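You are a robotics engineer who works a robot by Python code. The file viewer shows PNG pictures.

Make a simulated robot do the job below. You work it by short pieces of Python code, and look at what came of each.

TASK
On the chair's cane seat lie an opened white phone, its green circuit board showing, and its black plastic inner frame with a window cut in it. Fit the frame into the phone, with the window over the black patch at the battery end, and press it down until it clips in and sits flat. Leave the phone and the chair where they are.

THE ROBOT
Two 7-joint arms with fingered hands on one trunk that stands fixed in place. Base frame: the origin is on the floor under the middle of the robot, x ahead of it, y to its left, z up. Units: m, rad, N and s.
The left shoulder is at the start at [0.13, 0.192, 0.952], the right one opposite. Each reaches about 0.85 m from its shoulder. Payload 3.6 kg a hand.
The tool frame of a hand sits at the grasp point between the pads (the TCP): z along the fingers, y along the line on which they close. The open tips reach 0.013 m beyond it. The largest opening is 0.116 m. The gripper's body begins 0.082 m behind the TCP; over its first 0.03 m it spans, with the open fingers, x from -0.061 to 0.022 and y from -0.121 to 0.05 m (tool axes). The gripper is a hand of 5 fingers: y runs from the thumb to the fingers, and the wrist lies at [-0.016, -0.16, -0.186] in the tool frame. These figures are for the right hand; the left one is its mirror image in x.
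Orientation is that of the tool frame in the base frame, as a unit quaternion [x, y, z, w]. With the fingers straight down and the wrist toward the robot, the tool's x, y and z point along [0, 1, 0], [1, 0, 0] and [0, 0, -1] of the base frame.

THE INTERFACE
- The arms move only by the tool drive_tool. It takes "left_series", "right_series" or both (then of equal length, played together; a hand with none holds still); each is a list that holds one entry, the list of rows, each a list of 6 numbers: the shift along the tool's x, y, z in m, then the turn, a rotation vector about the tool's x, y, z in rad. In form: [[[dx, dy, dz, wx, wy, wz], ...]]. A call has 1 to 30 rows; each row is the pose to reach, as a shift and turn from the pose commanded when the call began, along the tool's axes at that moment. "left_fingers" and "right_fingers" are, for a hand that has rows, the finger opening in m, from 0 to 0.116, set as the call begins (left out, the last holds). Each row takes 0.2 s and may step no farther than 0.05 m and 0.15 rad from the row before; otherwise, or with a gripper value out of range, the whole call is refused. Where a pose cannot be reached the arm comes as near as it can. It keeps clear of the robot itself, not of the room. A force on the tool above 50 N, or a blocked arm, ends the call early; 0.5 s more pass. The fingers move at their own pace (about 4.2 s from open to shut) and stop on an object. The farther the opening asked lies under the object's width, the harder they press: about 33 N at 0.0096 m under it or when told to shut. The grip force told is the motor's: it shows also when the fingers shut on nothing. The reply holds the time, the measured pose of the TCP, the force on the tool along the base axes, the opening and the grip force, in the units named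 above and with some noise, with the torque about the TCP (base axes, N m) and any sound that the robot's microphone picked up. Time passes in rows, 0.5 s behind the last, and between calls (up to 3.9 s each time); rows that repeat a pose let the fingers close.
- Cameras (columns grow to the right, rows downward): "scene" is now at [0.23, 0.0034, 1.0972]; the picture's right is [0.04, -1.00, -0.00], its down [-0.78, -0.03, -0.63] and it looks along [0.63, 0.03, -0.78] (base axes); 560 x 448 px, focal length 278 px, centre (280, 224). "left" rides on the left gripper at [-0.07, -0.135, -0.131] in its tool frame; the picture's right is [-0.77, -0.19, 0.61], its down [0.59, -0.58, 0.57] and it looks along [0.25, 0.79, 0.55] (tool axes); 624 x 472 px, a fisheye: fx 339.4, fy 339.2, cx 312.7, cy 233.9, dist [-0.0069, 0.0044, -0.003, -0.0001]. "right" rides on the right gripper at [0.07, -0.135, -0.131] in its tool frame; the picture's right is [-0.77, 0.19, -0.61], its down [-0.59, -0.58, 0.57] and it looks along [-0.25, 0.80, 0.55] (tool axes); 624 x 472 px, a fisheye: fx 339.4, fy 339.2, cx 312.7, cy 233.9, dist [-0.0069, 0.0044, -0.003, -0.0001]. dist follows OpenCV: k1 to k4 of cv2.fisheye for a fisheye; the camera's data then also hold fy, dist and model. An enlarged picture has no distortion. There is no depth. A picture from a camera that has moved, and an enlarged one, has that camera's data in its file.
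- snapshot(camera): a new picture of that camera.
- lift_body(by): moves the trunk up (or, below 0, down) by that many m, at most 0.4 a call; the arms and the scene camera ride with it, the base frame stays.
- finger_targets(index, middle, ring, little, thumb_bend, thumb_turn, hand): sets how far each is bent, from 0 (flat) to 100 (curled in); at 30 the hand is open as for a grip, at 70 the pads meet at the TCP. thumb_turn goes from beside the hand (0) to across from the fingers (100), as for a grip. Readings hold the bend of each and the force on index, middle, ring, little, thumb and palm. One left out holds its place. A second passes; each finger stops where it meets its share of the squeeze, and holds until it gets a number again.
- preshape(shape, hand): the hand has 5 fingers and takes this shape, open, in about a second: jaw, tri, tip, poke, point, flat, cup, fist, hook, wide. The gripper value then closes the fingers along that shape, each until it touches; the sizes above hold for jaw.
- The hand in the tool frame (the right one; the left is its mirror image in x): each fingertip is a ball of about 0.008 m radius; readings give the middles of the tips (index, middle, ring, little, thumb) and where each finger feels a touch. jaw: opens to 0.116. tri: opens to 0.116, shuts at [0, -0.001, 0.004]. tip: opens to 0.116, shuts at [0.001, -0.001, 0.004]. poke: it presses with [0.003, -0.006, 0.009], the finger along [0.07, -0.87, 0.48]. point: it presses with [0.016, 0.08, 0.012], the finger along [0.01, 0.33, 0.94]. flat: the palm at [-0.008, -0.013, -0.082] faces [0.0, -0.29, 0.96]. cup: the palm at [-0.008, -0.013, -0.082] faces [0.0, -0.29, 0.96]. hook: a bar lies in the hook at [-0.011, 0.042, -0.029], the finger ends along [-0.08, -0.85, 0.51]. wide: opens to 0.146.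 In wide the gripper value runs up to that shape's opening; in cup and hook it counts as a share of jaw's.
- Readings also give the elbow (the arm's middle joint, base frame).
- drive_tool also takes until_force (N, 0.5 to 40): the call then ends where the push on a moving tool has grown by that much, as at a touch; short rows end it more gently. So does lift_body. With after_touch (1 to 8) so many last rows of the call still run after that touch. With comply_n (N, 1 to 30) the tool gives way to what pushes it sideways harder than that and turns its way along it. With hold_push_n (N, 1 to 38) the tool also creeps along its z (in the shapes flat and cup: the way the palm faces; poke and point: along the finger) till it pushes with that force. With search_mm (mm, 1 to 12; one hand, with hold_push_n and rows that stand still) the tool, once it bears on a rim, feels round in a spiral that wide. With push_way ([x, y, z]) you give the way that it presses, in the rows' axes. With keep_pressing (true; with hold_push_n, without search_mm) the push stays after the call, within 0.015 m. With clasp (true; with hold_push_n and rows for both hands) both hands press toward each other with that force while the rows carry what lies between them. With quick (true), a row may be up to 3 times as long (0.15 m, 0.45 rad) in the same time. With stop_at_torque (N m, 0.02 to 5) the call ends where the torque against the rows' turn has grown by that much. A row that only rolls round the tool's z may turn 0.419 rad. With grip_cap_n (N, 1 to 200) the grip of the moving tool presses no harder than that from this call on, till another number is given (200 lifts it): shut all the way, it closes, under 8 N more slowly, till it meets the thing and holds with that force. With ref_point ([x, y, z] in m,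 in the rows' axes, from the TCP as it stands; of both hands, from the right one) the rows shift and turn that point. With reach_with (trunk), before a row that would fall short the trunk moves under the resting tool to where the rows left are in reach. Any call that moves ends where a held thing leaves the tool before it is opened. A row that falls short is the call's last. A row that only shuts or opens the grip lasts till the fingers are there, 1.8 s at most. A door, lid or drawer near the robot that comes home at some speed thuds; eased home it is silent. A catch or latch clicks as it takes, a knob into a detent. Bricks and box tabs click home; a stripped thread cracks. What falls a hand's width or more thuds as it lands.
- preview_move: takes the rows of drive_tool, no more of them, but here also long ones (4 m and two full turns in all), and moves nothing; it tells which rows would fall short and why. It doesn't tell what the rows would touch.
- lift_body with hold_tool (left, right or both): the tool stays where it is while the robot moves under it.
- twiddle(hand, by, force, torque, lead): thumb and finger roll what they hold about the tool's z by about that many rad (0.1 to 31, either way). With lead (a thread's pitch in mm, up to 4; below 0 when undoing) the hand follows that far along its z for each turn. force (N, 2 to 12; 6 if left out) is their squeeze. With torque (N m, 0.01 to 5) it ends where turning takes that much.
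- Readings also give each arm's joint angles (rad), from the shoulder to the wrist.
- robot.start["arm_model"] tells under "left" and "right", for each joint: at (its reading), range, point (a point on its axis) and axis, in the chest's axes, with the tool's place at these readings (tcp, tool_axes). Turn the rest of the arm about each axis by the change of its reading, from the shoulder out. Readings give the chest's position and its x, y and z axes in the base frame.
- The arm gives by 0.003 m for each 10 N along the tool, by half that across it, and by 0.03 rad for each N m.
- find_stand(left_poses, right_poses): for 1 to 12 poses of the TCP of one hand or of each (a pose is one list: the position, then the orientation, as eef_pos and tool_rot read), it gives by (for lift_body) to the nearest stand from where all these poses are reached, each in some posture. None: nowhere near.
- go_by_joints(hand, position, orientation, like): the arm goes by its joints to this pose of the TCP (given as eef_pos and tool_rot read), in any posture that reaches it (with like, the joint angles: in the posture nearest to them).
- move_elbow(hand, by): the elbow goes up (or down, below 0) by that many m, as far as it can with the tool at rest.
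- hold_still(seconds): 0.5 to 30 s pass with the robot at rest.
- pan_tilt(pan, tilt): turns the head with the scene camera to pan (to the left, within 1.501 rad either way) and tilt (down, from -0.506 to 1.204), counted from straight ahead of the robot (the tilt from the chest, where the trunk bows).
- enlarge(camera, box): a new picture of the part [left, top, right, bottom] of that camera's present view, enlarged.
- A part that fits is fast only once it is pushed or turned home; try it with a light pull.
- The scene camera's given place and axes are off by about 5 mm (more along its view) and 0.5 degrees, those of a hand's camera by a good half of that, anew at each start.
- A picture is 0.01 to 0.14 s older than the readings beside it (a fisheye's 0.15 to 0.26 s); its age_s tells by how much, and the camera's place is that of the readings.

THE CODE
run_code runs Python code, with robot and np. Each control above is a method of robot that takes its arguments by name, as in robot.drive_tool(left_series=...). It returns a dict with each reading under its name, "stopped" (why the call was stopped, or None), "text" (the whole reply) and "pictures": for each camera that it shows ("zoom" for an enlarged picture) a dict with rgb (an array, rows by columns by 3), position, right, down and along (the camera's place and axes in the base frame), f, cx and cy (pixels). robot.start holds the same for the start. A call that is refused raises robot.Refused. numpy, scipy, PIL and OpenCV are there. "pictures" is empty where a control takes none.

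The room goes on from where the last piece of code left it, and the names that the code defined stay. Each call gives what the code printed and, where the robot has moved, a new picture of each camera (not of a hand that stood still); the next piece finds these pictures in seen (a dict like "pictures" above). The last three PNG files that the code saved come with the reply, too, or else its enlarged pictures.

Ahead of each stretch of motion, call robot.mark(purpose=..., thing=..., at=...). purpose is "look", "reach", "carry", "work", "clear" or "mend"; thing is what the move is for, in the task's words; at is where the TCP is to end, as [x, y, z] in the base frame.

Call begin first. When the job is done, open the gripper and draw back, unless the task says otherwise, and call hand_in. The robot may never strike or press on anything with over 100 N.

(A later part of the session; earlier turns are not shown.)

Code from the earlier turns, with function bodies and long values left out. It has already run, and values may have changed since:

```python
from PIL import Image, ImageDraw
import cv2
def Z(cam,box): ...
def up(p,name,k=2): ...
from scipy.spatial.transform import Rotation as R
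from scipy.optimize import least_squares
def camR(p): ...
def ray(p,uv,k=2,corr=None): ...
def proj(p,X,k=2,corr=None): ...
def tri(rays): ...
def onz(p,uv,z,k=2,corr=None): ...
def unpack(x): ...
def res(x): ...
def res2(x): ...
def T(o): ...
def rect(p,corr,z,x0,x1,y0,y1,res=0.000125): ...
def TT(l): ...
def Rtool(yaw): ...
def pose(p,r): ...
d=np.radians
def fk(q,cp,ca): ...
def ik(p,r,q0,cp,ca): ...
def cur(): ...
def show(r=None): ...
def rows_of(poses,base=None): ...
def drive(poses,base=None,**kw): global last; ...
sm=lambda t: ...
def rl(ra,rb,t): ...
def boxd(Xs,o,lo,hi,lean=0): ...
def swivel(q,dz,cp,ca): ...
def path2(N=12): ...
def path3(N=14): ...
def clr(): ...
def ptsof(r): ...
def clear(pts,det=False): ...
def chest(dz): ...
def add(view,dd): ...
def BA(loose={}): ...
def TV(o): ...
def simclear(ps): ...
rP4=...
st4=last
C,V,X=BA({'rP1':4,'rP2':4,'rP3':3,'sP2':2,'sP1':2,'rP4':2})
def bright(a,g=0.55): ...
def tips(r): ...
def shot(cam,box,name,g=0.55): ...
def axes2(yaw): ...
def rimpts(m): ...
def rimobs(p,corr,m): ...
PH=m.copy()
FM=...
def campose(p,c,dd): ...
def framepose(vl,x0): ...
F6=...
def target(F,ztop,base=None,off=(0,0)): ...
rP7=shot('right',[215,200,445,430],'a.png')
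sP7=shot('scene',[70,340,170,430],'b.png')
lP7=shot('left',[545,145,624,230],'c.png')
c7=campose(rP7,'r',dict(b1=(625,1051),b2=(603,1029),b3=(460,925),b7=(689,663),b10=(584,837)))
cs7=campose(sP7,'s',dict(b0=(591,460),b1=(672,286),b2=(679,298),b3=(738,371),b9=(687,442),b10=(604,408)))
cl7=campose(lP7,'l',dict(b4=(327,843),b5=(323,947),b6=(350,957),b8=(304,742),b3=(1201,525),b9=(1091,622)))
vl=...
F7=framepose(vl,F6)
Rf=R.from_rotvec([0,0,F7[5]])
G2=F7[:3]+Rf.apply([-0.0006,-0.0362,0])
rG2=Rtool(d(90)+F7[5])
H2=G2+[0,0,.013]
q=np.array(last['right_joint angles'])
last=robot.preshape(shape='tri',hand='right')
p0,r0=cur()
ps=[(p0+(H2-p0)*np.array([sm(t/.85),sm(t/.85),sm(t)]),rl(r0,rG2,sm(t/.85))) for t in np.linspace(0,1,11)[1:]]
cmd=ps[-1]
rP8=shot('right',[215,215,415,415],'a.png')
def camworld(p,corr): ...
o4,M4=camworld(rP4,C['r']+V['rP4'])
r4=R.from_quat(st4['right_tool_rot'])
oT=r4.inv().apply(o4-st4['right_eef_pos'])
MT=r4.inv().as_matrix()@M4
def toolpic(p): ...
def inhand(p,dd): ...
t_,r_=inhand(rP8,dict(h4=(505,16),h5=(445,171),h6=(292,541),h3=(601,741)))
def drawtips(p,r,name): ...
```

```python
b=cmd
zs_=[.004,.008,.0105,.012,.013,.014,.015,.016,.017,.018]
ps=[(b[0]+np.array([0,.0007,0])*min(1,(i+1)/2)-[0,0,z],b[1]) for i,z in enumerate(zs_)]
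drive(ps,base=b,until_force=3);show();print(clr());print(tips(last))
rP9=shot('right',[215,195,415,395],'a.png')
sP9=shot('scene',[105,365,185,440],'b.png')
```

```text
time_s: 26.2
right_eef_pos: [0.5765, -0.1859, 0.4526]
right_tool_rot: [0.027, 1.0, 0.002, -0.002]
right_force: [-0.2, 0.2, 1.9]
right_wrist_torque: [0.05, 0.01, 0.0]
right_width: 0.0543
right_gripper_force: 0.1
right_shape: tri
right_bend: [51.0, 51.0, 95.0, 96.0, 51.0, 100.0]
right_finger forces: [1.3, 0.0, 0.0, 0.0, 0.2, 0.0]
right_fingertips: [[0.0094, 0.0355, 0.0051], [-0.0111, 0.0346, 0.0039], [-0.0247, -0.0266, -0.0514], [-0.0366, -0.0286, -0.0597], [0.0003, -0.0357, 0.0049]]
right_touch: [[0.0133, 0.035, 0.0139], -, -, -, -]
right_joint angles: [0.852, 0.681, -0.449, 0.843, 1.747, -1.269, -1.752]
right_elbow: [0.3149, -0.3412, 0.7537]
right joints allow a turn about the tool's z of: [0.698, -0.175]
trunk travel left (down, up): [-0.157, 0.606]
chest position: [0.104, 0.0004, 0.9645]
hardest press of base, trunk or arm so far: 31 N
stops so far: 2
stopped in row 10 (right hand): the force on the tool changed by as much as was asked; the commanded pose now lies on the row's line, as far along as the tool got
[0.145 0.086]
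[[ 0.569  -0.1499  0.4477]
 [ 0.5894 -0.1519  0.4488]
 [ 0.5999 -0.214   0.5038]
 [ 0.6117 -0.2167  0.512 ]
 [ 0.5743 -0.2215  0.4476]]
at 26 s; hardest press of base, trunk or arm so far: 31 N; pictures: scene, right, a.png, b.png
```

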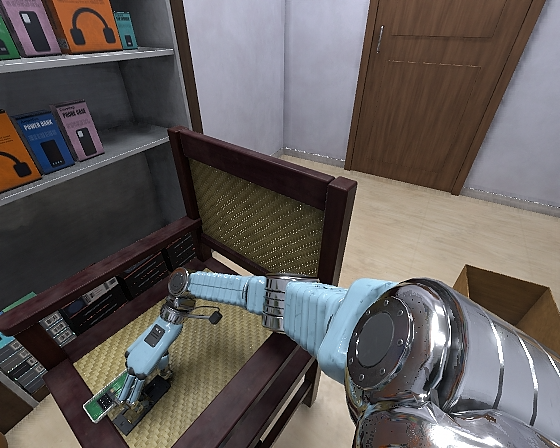

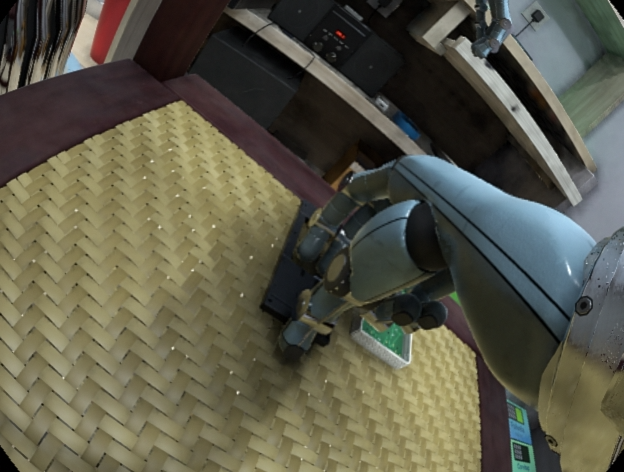

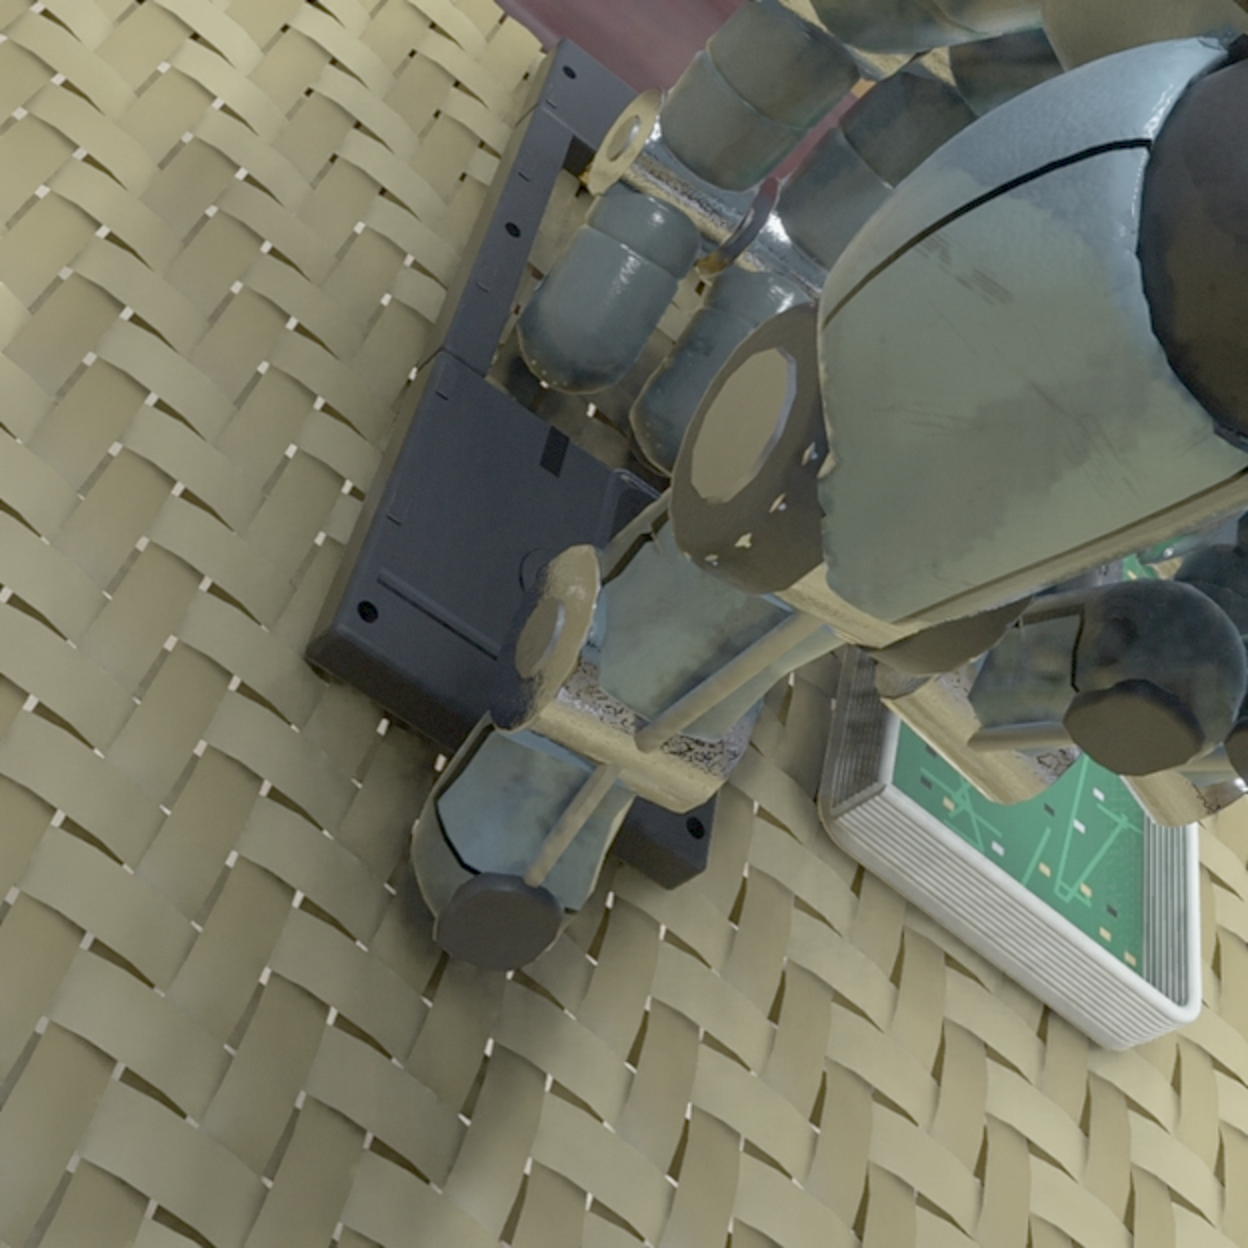

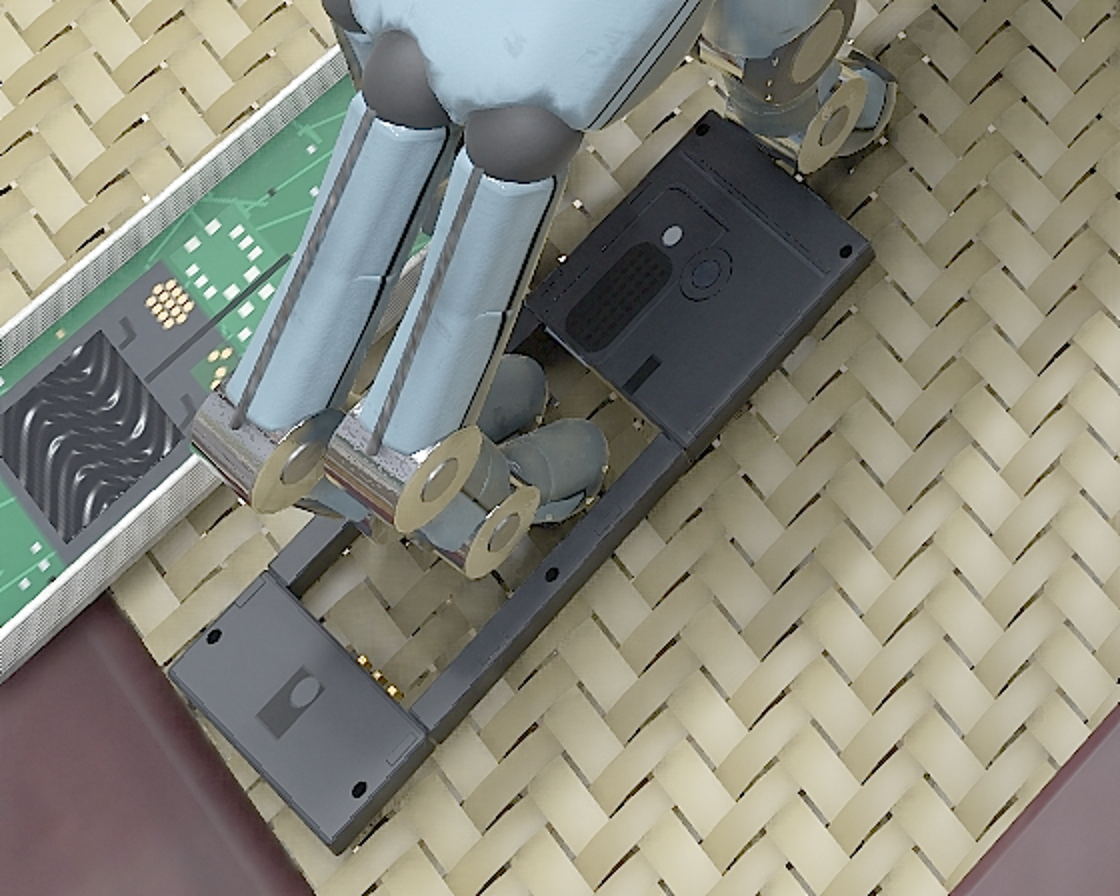

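```python
inhand(rP9,dict(h4=(570,72),h5=(513,229),h6=(367,611),h3=(695,827)))
last=robot.drive_tool(right_series=[[[0,0,0,0,0,0]]*9],right_fingers=0.031,grip_cap_n=4);show();print(tips(last))
rP10=shot('right',[215,195,415,395],'a.png')
sP10=shot('scene',[105,365,185,440],'b.png')
```

```text
in hand [-1.3251 36.5165  8.3235] deg [-0.415  -0.3353  0.0022] rms 0.0474607133999399
time_s: 28.4
right_eef_pos: [0.5766, -0.1861, 0.4525]
right_tool_rot: [0.028, 1.0, 0.002, -0.001]
right_force: [-0.3, 0.2, 1.4]
right_mean force: [0.12, 0.36, 1.09]
right_wrist_torque: [0.03, -0.01, -0.03]
right_width: 0.0416
right_gripper_force: 3.8
right_shape: tri
right_bend: [56.0, 56.0, 100.0, 100.0, 55.0, 100.0]
right_finger forces: [1.6, 1.2, 0.0, 0.0, 1.9, 0.0]
right_fingertips: [[0.0099, 0.0286, 0.0043], [-0.0099, 0.028, 0.0045], [-0.0258, -0.027, -0.0609], [-0.038, -0.0272, -0.0678], [-0.0001, -0.0291, 0.0049]]
right_touch: [[0.0117, 0.0236, 0.0099], [-0.01, 0.0222, 0.0073], -, -, [0.0002, -0.022, 0.0067]]
right_joint angles: [0.852, 0.681, -0.449, 0.843, 1.747, -1.269, -1.752]
right_elbow: [0.3165, -0.3381, 0.754]
right joints allow a turn about the tool's z of: [0.698, -0.175]
trunk travel left (down, up): [-0.157, 0.606]
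chest position: [0.1041, 0.0003, 0.9645]
hardest press of base, trunk or arm so far: 31 N
stops so far: 2
[[ 0.5683 -0.157   0.4483]
 [ 0.588  -0.1587  0.4481]
 [ 0.601  -0.2147  0.5132]
 [ 0.6131 -0.2157  0.5201]
 [ 0.5751 -0.2151  0.4475]]
at 28 s; hardest press of base, trunk or arm so far: 31 N; pictures: scene, right, a.png, b.png
```

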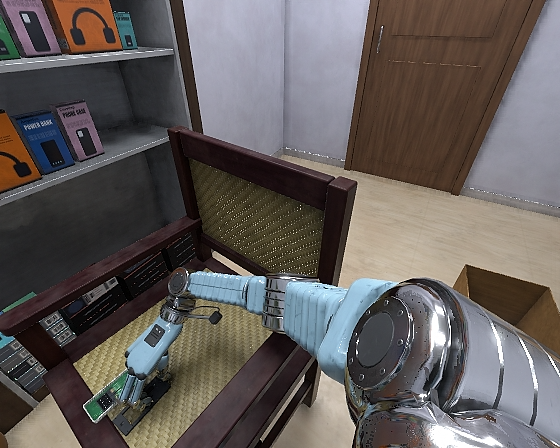

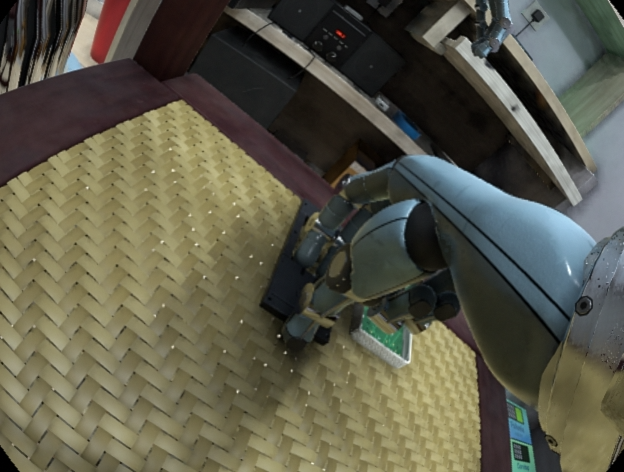

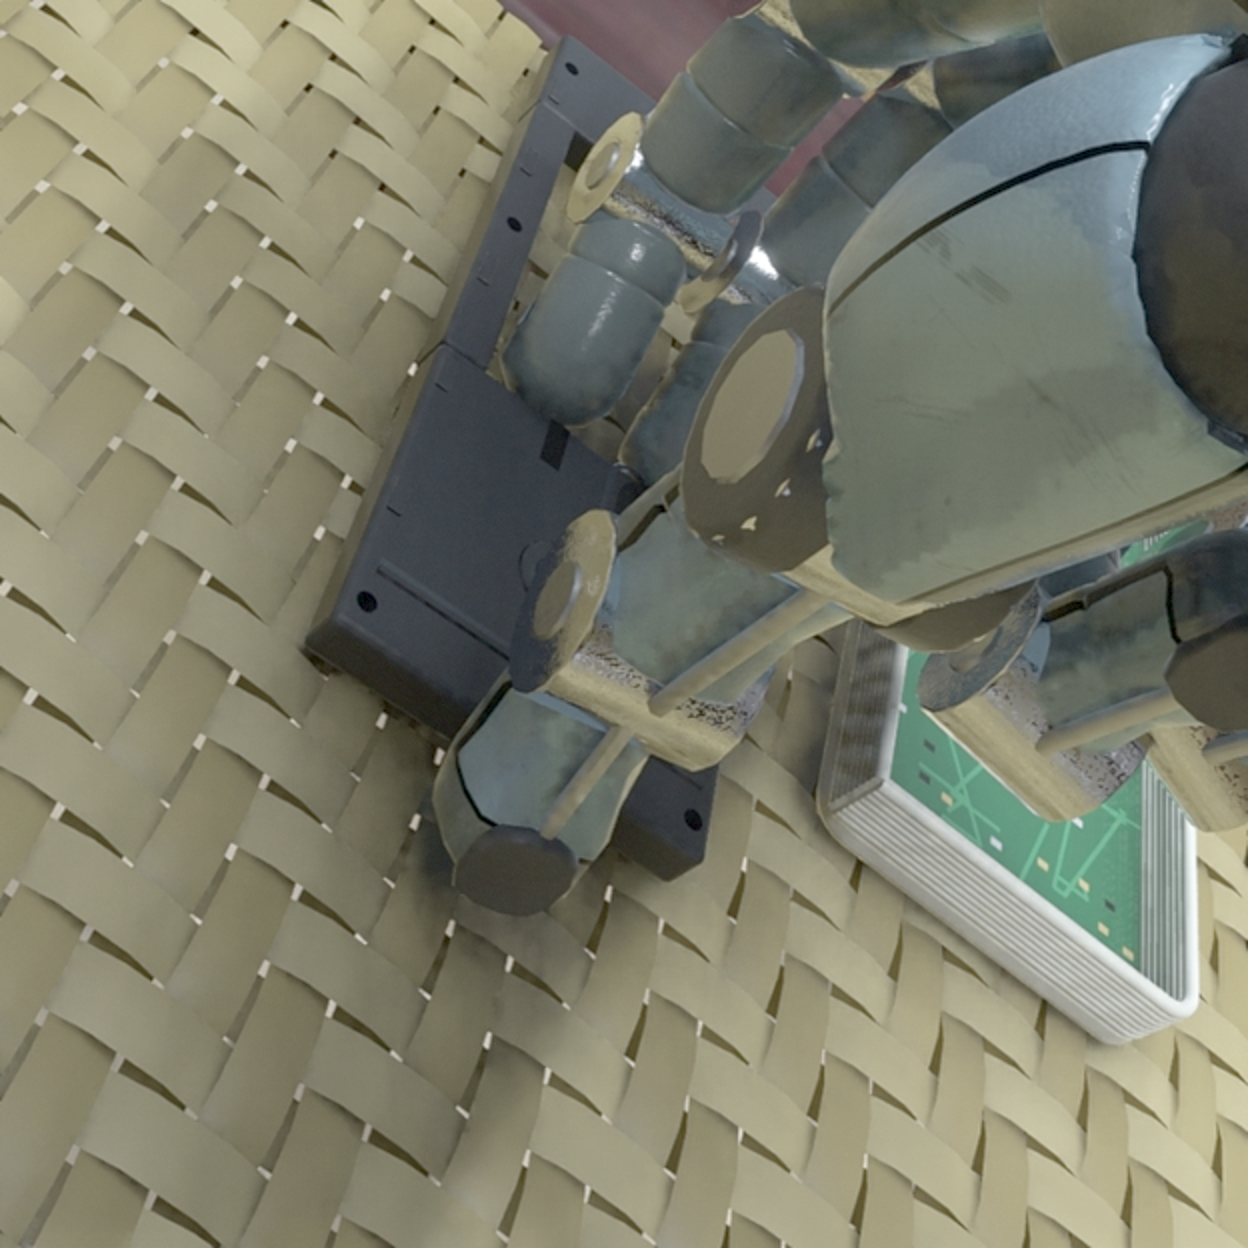

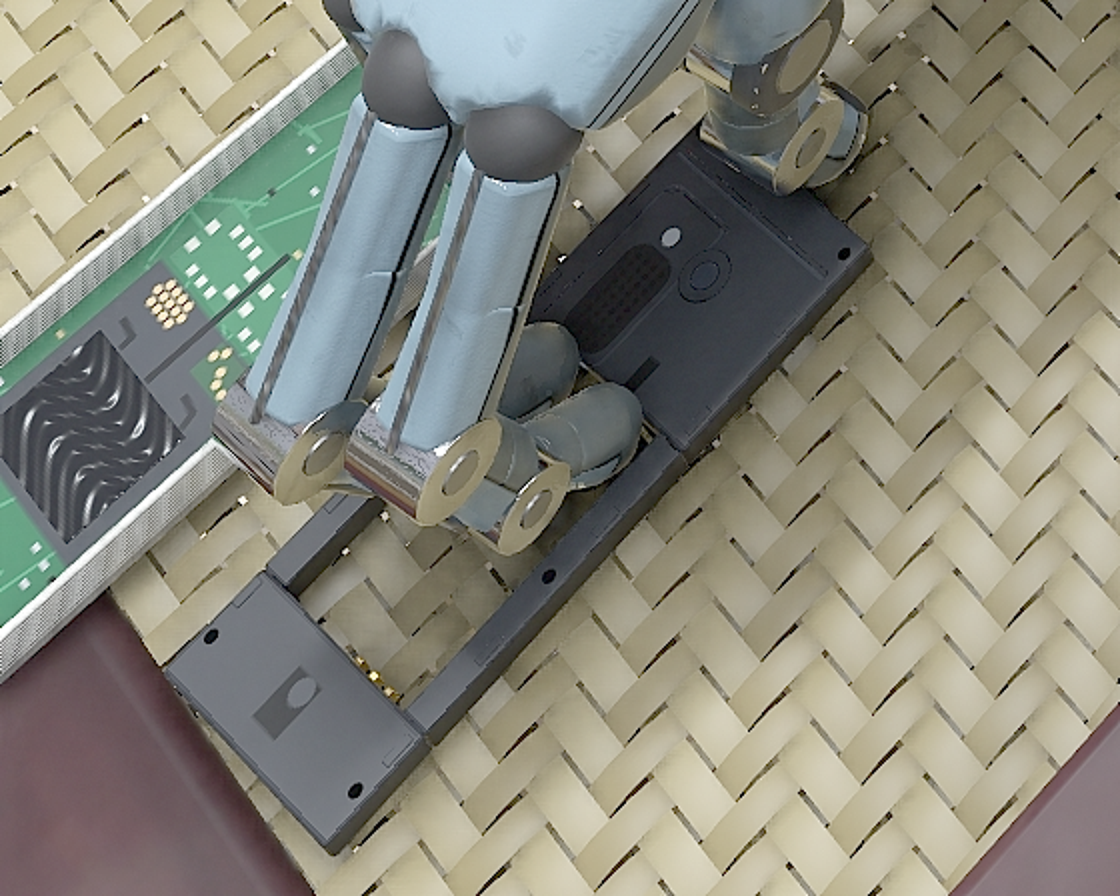

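```python
def blob(p,uv,win=14,dark=True,s1=2.2):
    g=p['rgb'].astype(np.float32).mean(2)
    if dark: g=-np.log(np.minimum(g,np.median(g[int(uv[1]/2)-7:int(uv[1]/2)+8,int(uv[0]/2)-7:int(uv[0]/2)+8])*1.1)+4)
    else: g=p['rgb'][...,0].astype(np.float32)
    D=cv2.GaussianBlur(g,(0,0),s1)-cv2.GaussianBlur(g,(0,0),s1*2)
    u,v=int(uv[0]/2),int(uv[1]/2);w=win//2
    sub=D[v-w:v+w+1,u-w:u+w+1];j,i=np.unravel_index(sub.argmax(),sub.shape);j+=v-w;i+=u-w
    du=(D[j,i-1]-D[j,i+1])/(2*(D[j,i-1]-2*D[j,i]+D[j,i+1]));dv=(D[j-1,i]-D[j+1,i])/(2*(D[j-1,i]-2*D[j,i]+D[j+1,i]))
    return (round(float((i+du+.5)*2-.5),1),round(float((j+dv+.5)*2-.5),1))
def track(p,dd,win=24): return {n:blob(p,uv,win) for n,uv in dd.items()}
def brief(): print({k:last.get(k) for k in ('time_s','stopped','right_eef_pos','right_mean force','right_force','right_width','right_gripper_force','right_finger forces','right_touch')})
RB=[215,195,415,395]
hh=track(rP10,dict(h4=(572,68),h5=(514,224),h6=(367,601),h3=(693,820)));print(hh);inhand(rP10,hh)
robot.mark(purpose='mend',thing='black plastic inner frame',at=[0.5766,-0.1861,0.4605])
last=robot.drive_tool(right_series=[[[0,0,-z,0,0,0] for z in (.002,.005,.008)]]);brief()
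rP11=shot('right',RB,'a.png');hh=track(rP11,hh,30);print(hh);inhand(rP11,hh)
if last['stopped'] is None:
    last=robot.hold_still(seconds=1.0);brief()
    rP12=shot('right',RB,'b.png');hh=track(rP12,hh,30);print(hh);inhand(rP12,hh)
```

```text
{'h4': (571.5, 68.8), 'h5': (514.1, 224.4), 'h6': (365.8, 600.6), 'h3': (693.3, 820.4)}
in hand [-0.9532 36.7775  7.8964] deg [-0.6294 -0.1892 -0.3925] rms 0.26995788832548556
{'time_s': 29.4, 'stopped': None, 'right_eef_pos': [0.5764, -0.1857, 0.4612], 'right_mean force': None, 'right_force': [-0.6, 0.7, -0.2], 'right_width': 0.041, 'right_gripper_force': 4.2, 'right_finger forces': [1.0, 1.2, 0.0, 0.1, 2.4, 0.1], 'right_touch': [[0.0095, 0.0215, 0.0076], [-0.01, 0.0216, 0.0065], None, None, [0.0001, -0.0225, 0.0074]]}
{'h4': (569.1, 72.6), 'h5': (512.1, 227.0), 'h6': (365.6, 601.3), 'h3': (691.5, 823.2)}
in hand [-0.9439 36.4596  8.2639] deg [-1.0655  0.27   -0.4689] rms 0.2219612866342301
{'time_s': 30.4, 'stopped': None, 'right_eef_pos': [0.5761, -0.1853, 0.461], 'right_mean force': [-0.02, 0.25, -0.21], 'right_force': [0.0, -1.0, 0.0], 'right_width': 0.0409, 'right_gripper_force': 3.6, 'right_finger forces': [1.1, 1.3, 0.0, 0.0, 2.5, 0.0], 'right_touch': [[0.0105, 0.0212, 0.0067], [-0.0102, 0.0216, 0.0074], None, None, [0.0001, -0.0213, 0.0064]]}
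{'h4': (566.3, 73.7), 'h5': (509.3, 227.7), 'h6': (364.3, 603.1), 'h3': (690.8, 820.7)}
in hand [-1.0396 37.1743  8.984 ] deg [-0.9442 -0.2345 -0.251 ] rms 0.05769206655445748
at 30 s; hardest press of base, trunk or arm so far: 31 N; pictures: scene, right, a.png, b.png
```

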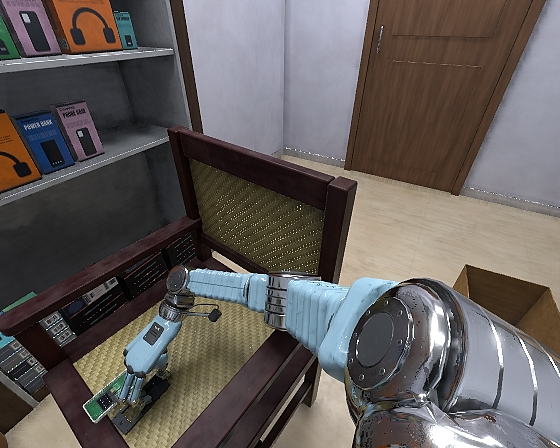

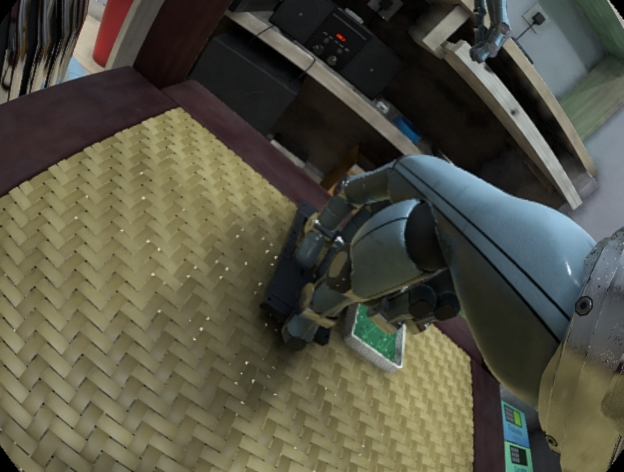

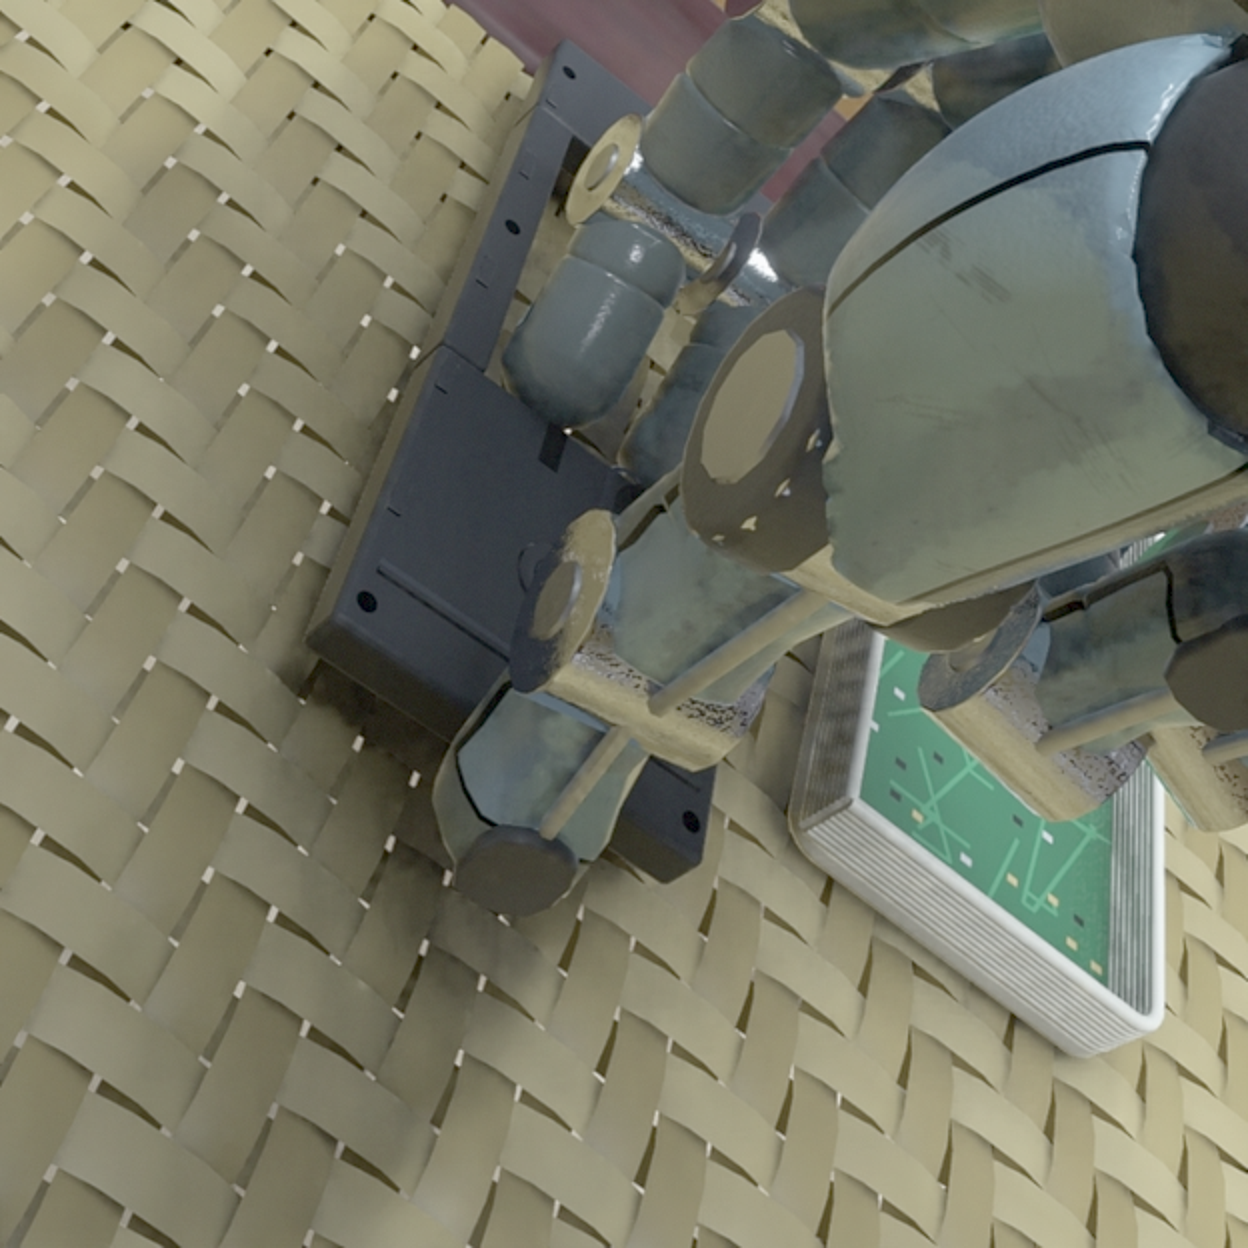

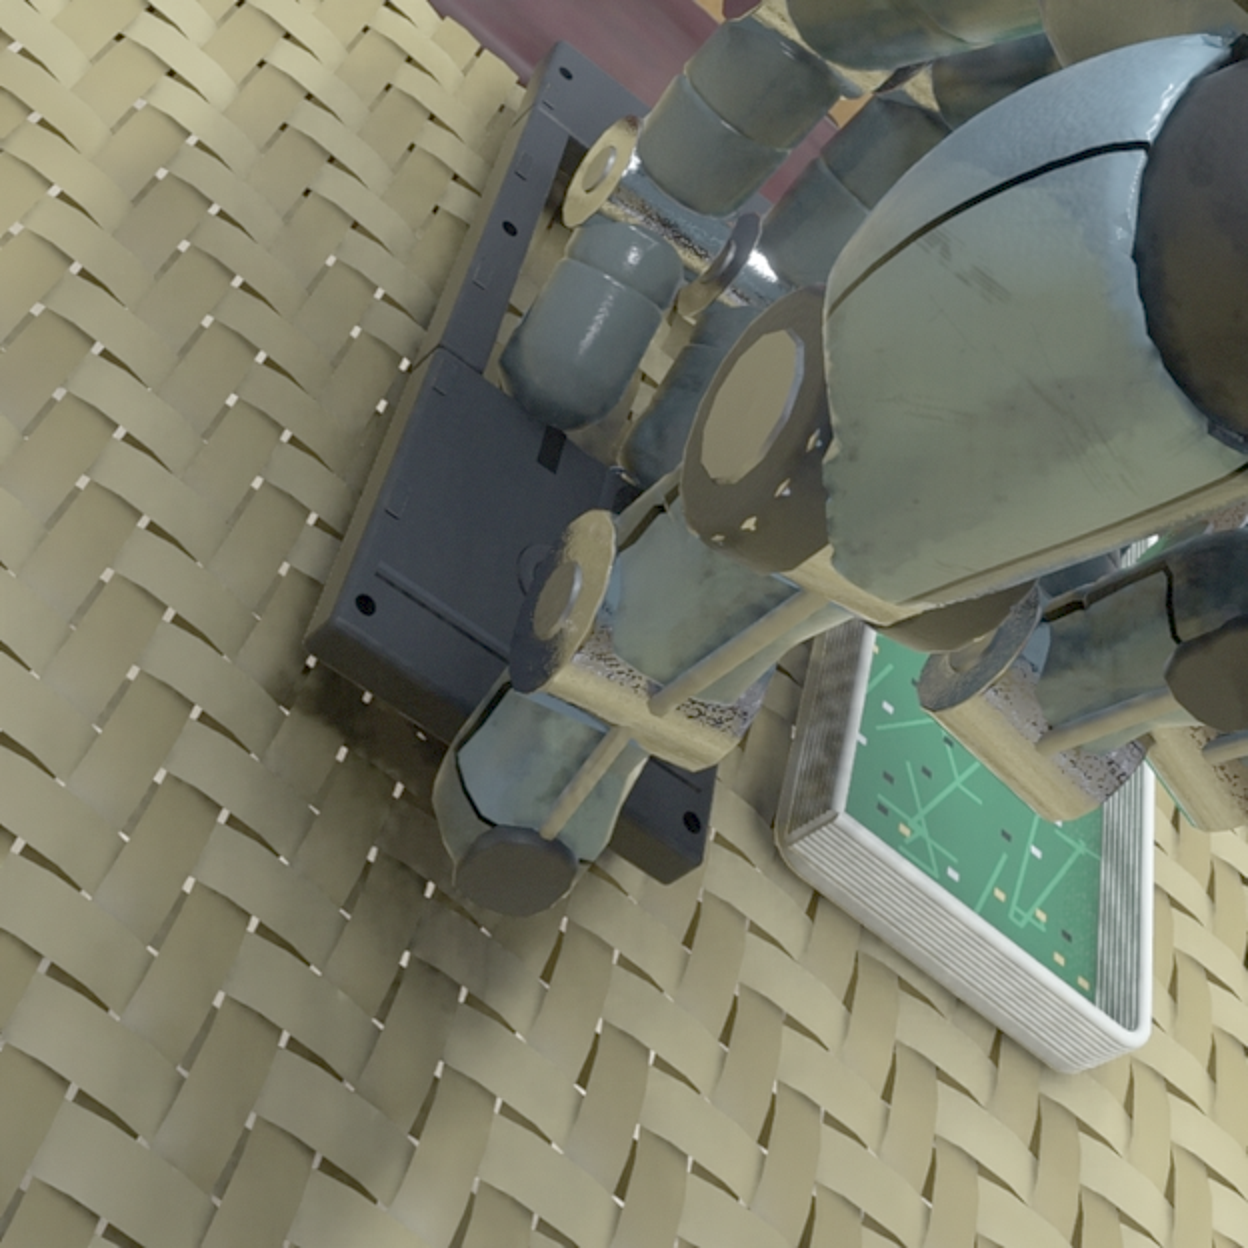

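```python
rP13=Z('right',RB);hh=track(rP13,hh,20);hh['h3']=(691.5,822.3);print(hh);t_,r_=inhand(rP13,hh)
RPH=R.from_rotvec([0,0,PH[2]]);CPH=np.array([PH[0],PH[1],0.4518])
def toolfor(off,pitch,roll,t_,r_):
    # off: frame-top centre in phone axes (from rim centre); pitch>0: battery end down
    Rfw=RPH*R.from_rotvec([-d(pitch),d(roll),0]);Rt=Rfw*r_.inv();return CPH+RPH.apply(off)-Rt.apply(t_),Rt
pT,rT=toolfor([0,-.0015,.0048+.0026+.0035],2.6,0,t_,r_);print(pT,rT.as_quat())
robot.mark(purpose='carry',thing='black plastic inner frame',at=list(map(float,pT)))
last=robot.lift_body(by=-0.028,hold_tool='right');brief();print(clr())
p0,r0=cur();ps=[]
for t in np.linspace(0,1,12)[1:]:
    a=sm((t-.2)/.8);z=p0[2]+(pT[2]+.005-p0[2])*sm(t/.42)-.005*sm((t-.6)/.4)
    ps.append((np.r_[(p0+(pT-p0)*a)[:2],z],rl(r0,rT,a)))
ps.append(ps[-1])
L=simclear(ps);print(L.min(0))
if last['stopped'] is None and last['right_width']>0.038 and L[:,0].min()>.08 and L[:,1].min()>.068:
    drive(ps);cmd=ps[-1];show();print(clr())
rP14=shot('right',RB,'a.png')
sP14=shot('scene',[72,350,162,430],'b.png')
lP14=shot('left',[540,125,624,215],'c.png')
```

```text
{'h4': (566.3, 73.9), 'h5': (509.4, 227.8), 'h6': (365.1, 603.7), 'h3': (691.5, 822.3)}
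in hand [-0.9791 36.8194  8.764 ] deg [-1.0557 -0.0369 -0.2382] rms 0.11397428888290814
[ 0.6453 -0.1728  0.4725] [-0.0611 -0.998   0.0134  0.0012]
{'time_s': 31.6, 'stopped': None, 'right_eef_pos': [0.576, -0.1857, 0.4616], 'right_mean force': None, 'right_force': [-0.8, 0.2, 0.3], 'right_width': 0.0409, 'right_gripper_force': 4.1, 'right_finger forces': [1.2, 1.4, 0.0, 0.1, 2.6, 0.0], 'right_touch': [[0.0093, 0.0206, 0.0066], [-0.01, 0.0224, 0.0068], None, None, [0.0002, -0.0219, 0.0066]]}
[0.112 0.072]
[0.1117 0.0734 0.7298 0.7577 0.    ]
time_s: 34.1
right_eef_pos: [0.646, -0.1729, 0.471]
right_tool_rot: [0.058, 0.998, -0.015, 0.001]
right_force: [0.5, 0.2, -0.1]
right_wrist_torque: [-0.05, 0.0, -0.02]
right_width: 0.0409
right_gripper_force: 3.8
right_shape: tri
right_bend: [56.0, 56.0, 100.0, 100.0, 55.0, 100.0]
right_finger forces: [1.1, 1.3, 0.0, 0.0, 2.3, 0.0]
right_fingertips: [[0.0103, 0.0274, 0.0052], [-0.0083, 0.028, 0.005], [-0.0258, -0.027, -0.0609], [-0.038, -0.0272, -0.0678], [-0.0001, -0.0291, 0.0049]]
right_touch: [[0.0105, 0.0213, 0.0079], [-0.0093, 0.0222, 0.0068], -, -, [-0.0004, -0.021, 0.0072]]
right_joint angles: [1.031, 0.679, -0.44, 0.801, 1.689, -1.269, -1.609]
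right_elbow: [0.3606, -0.3289, 0.7466]
right joints allow a turn about the tool's z of: [3.142, -0.175]
trunk travel left (down, up): [-0.129, 0.634]
chest position: [0.1151, -0.0005, 0.9364]
hardest press of base, trunk or arm so far: 31 N
stops so far: 2
[0.165 0.1  ]
at 34 s; hardest press of base, trunk or arm so far: 31 N; pictures: scene, right, left, a.png, b.png, c.png
```

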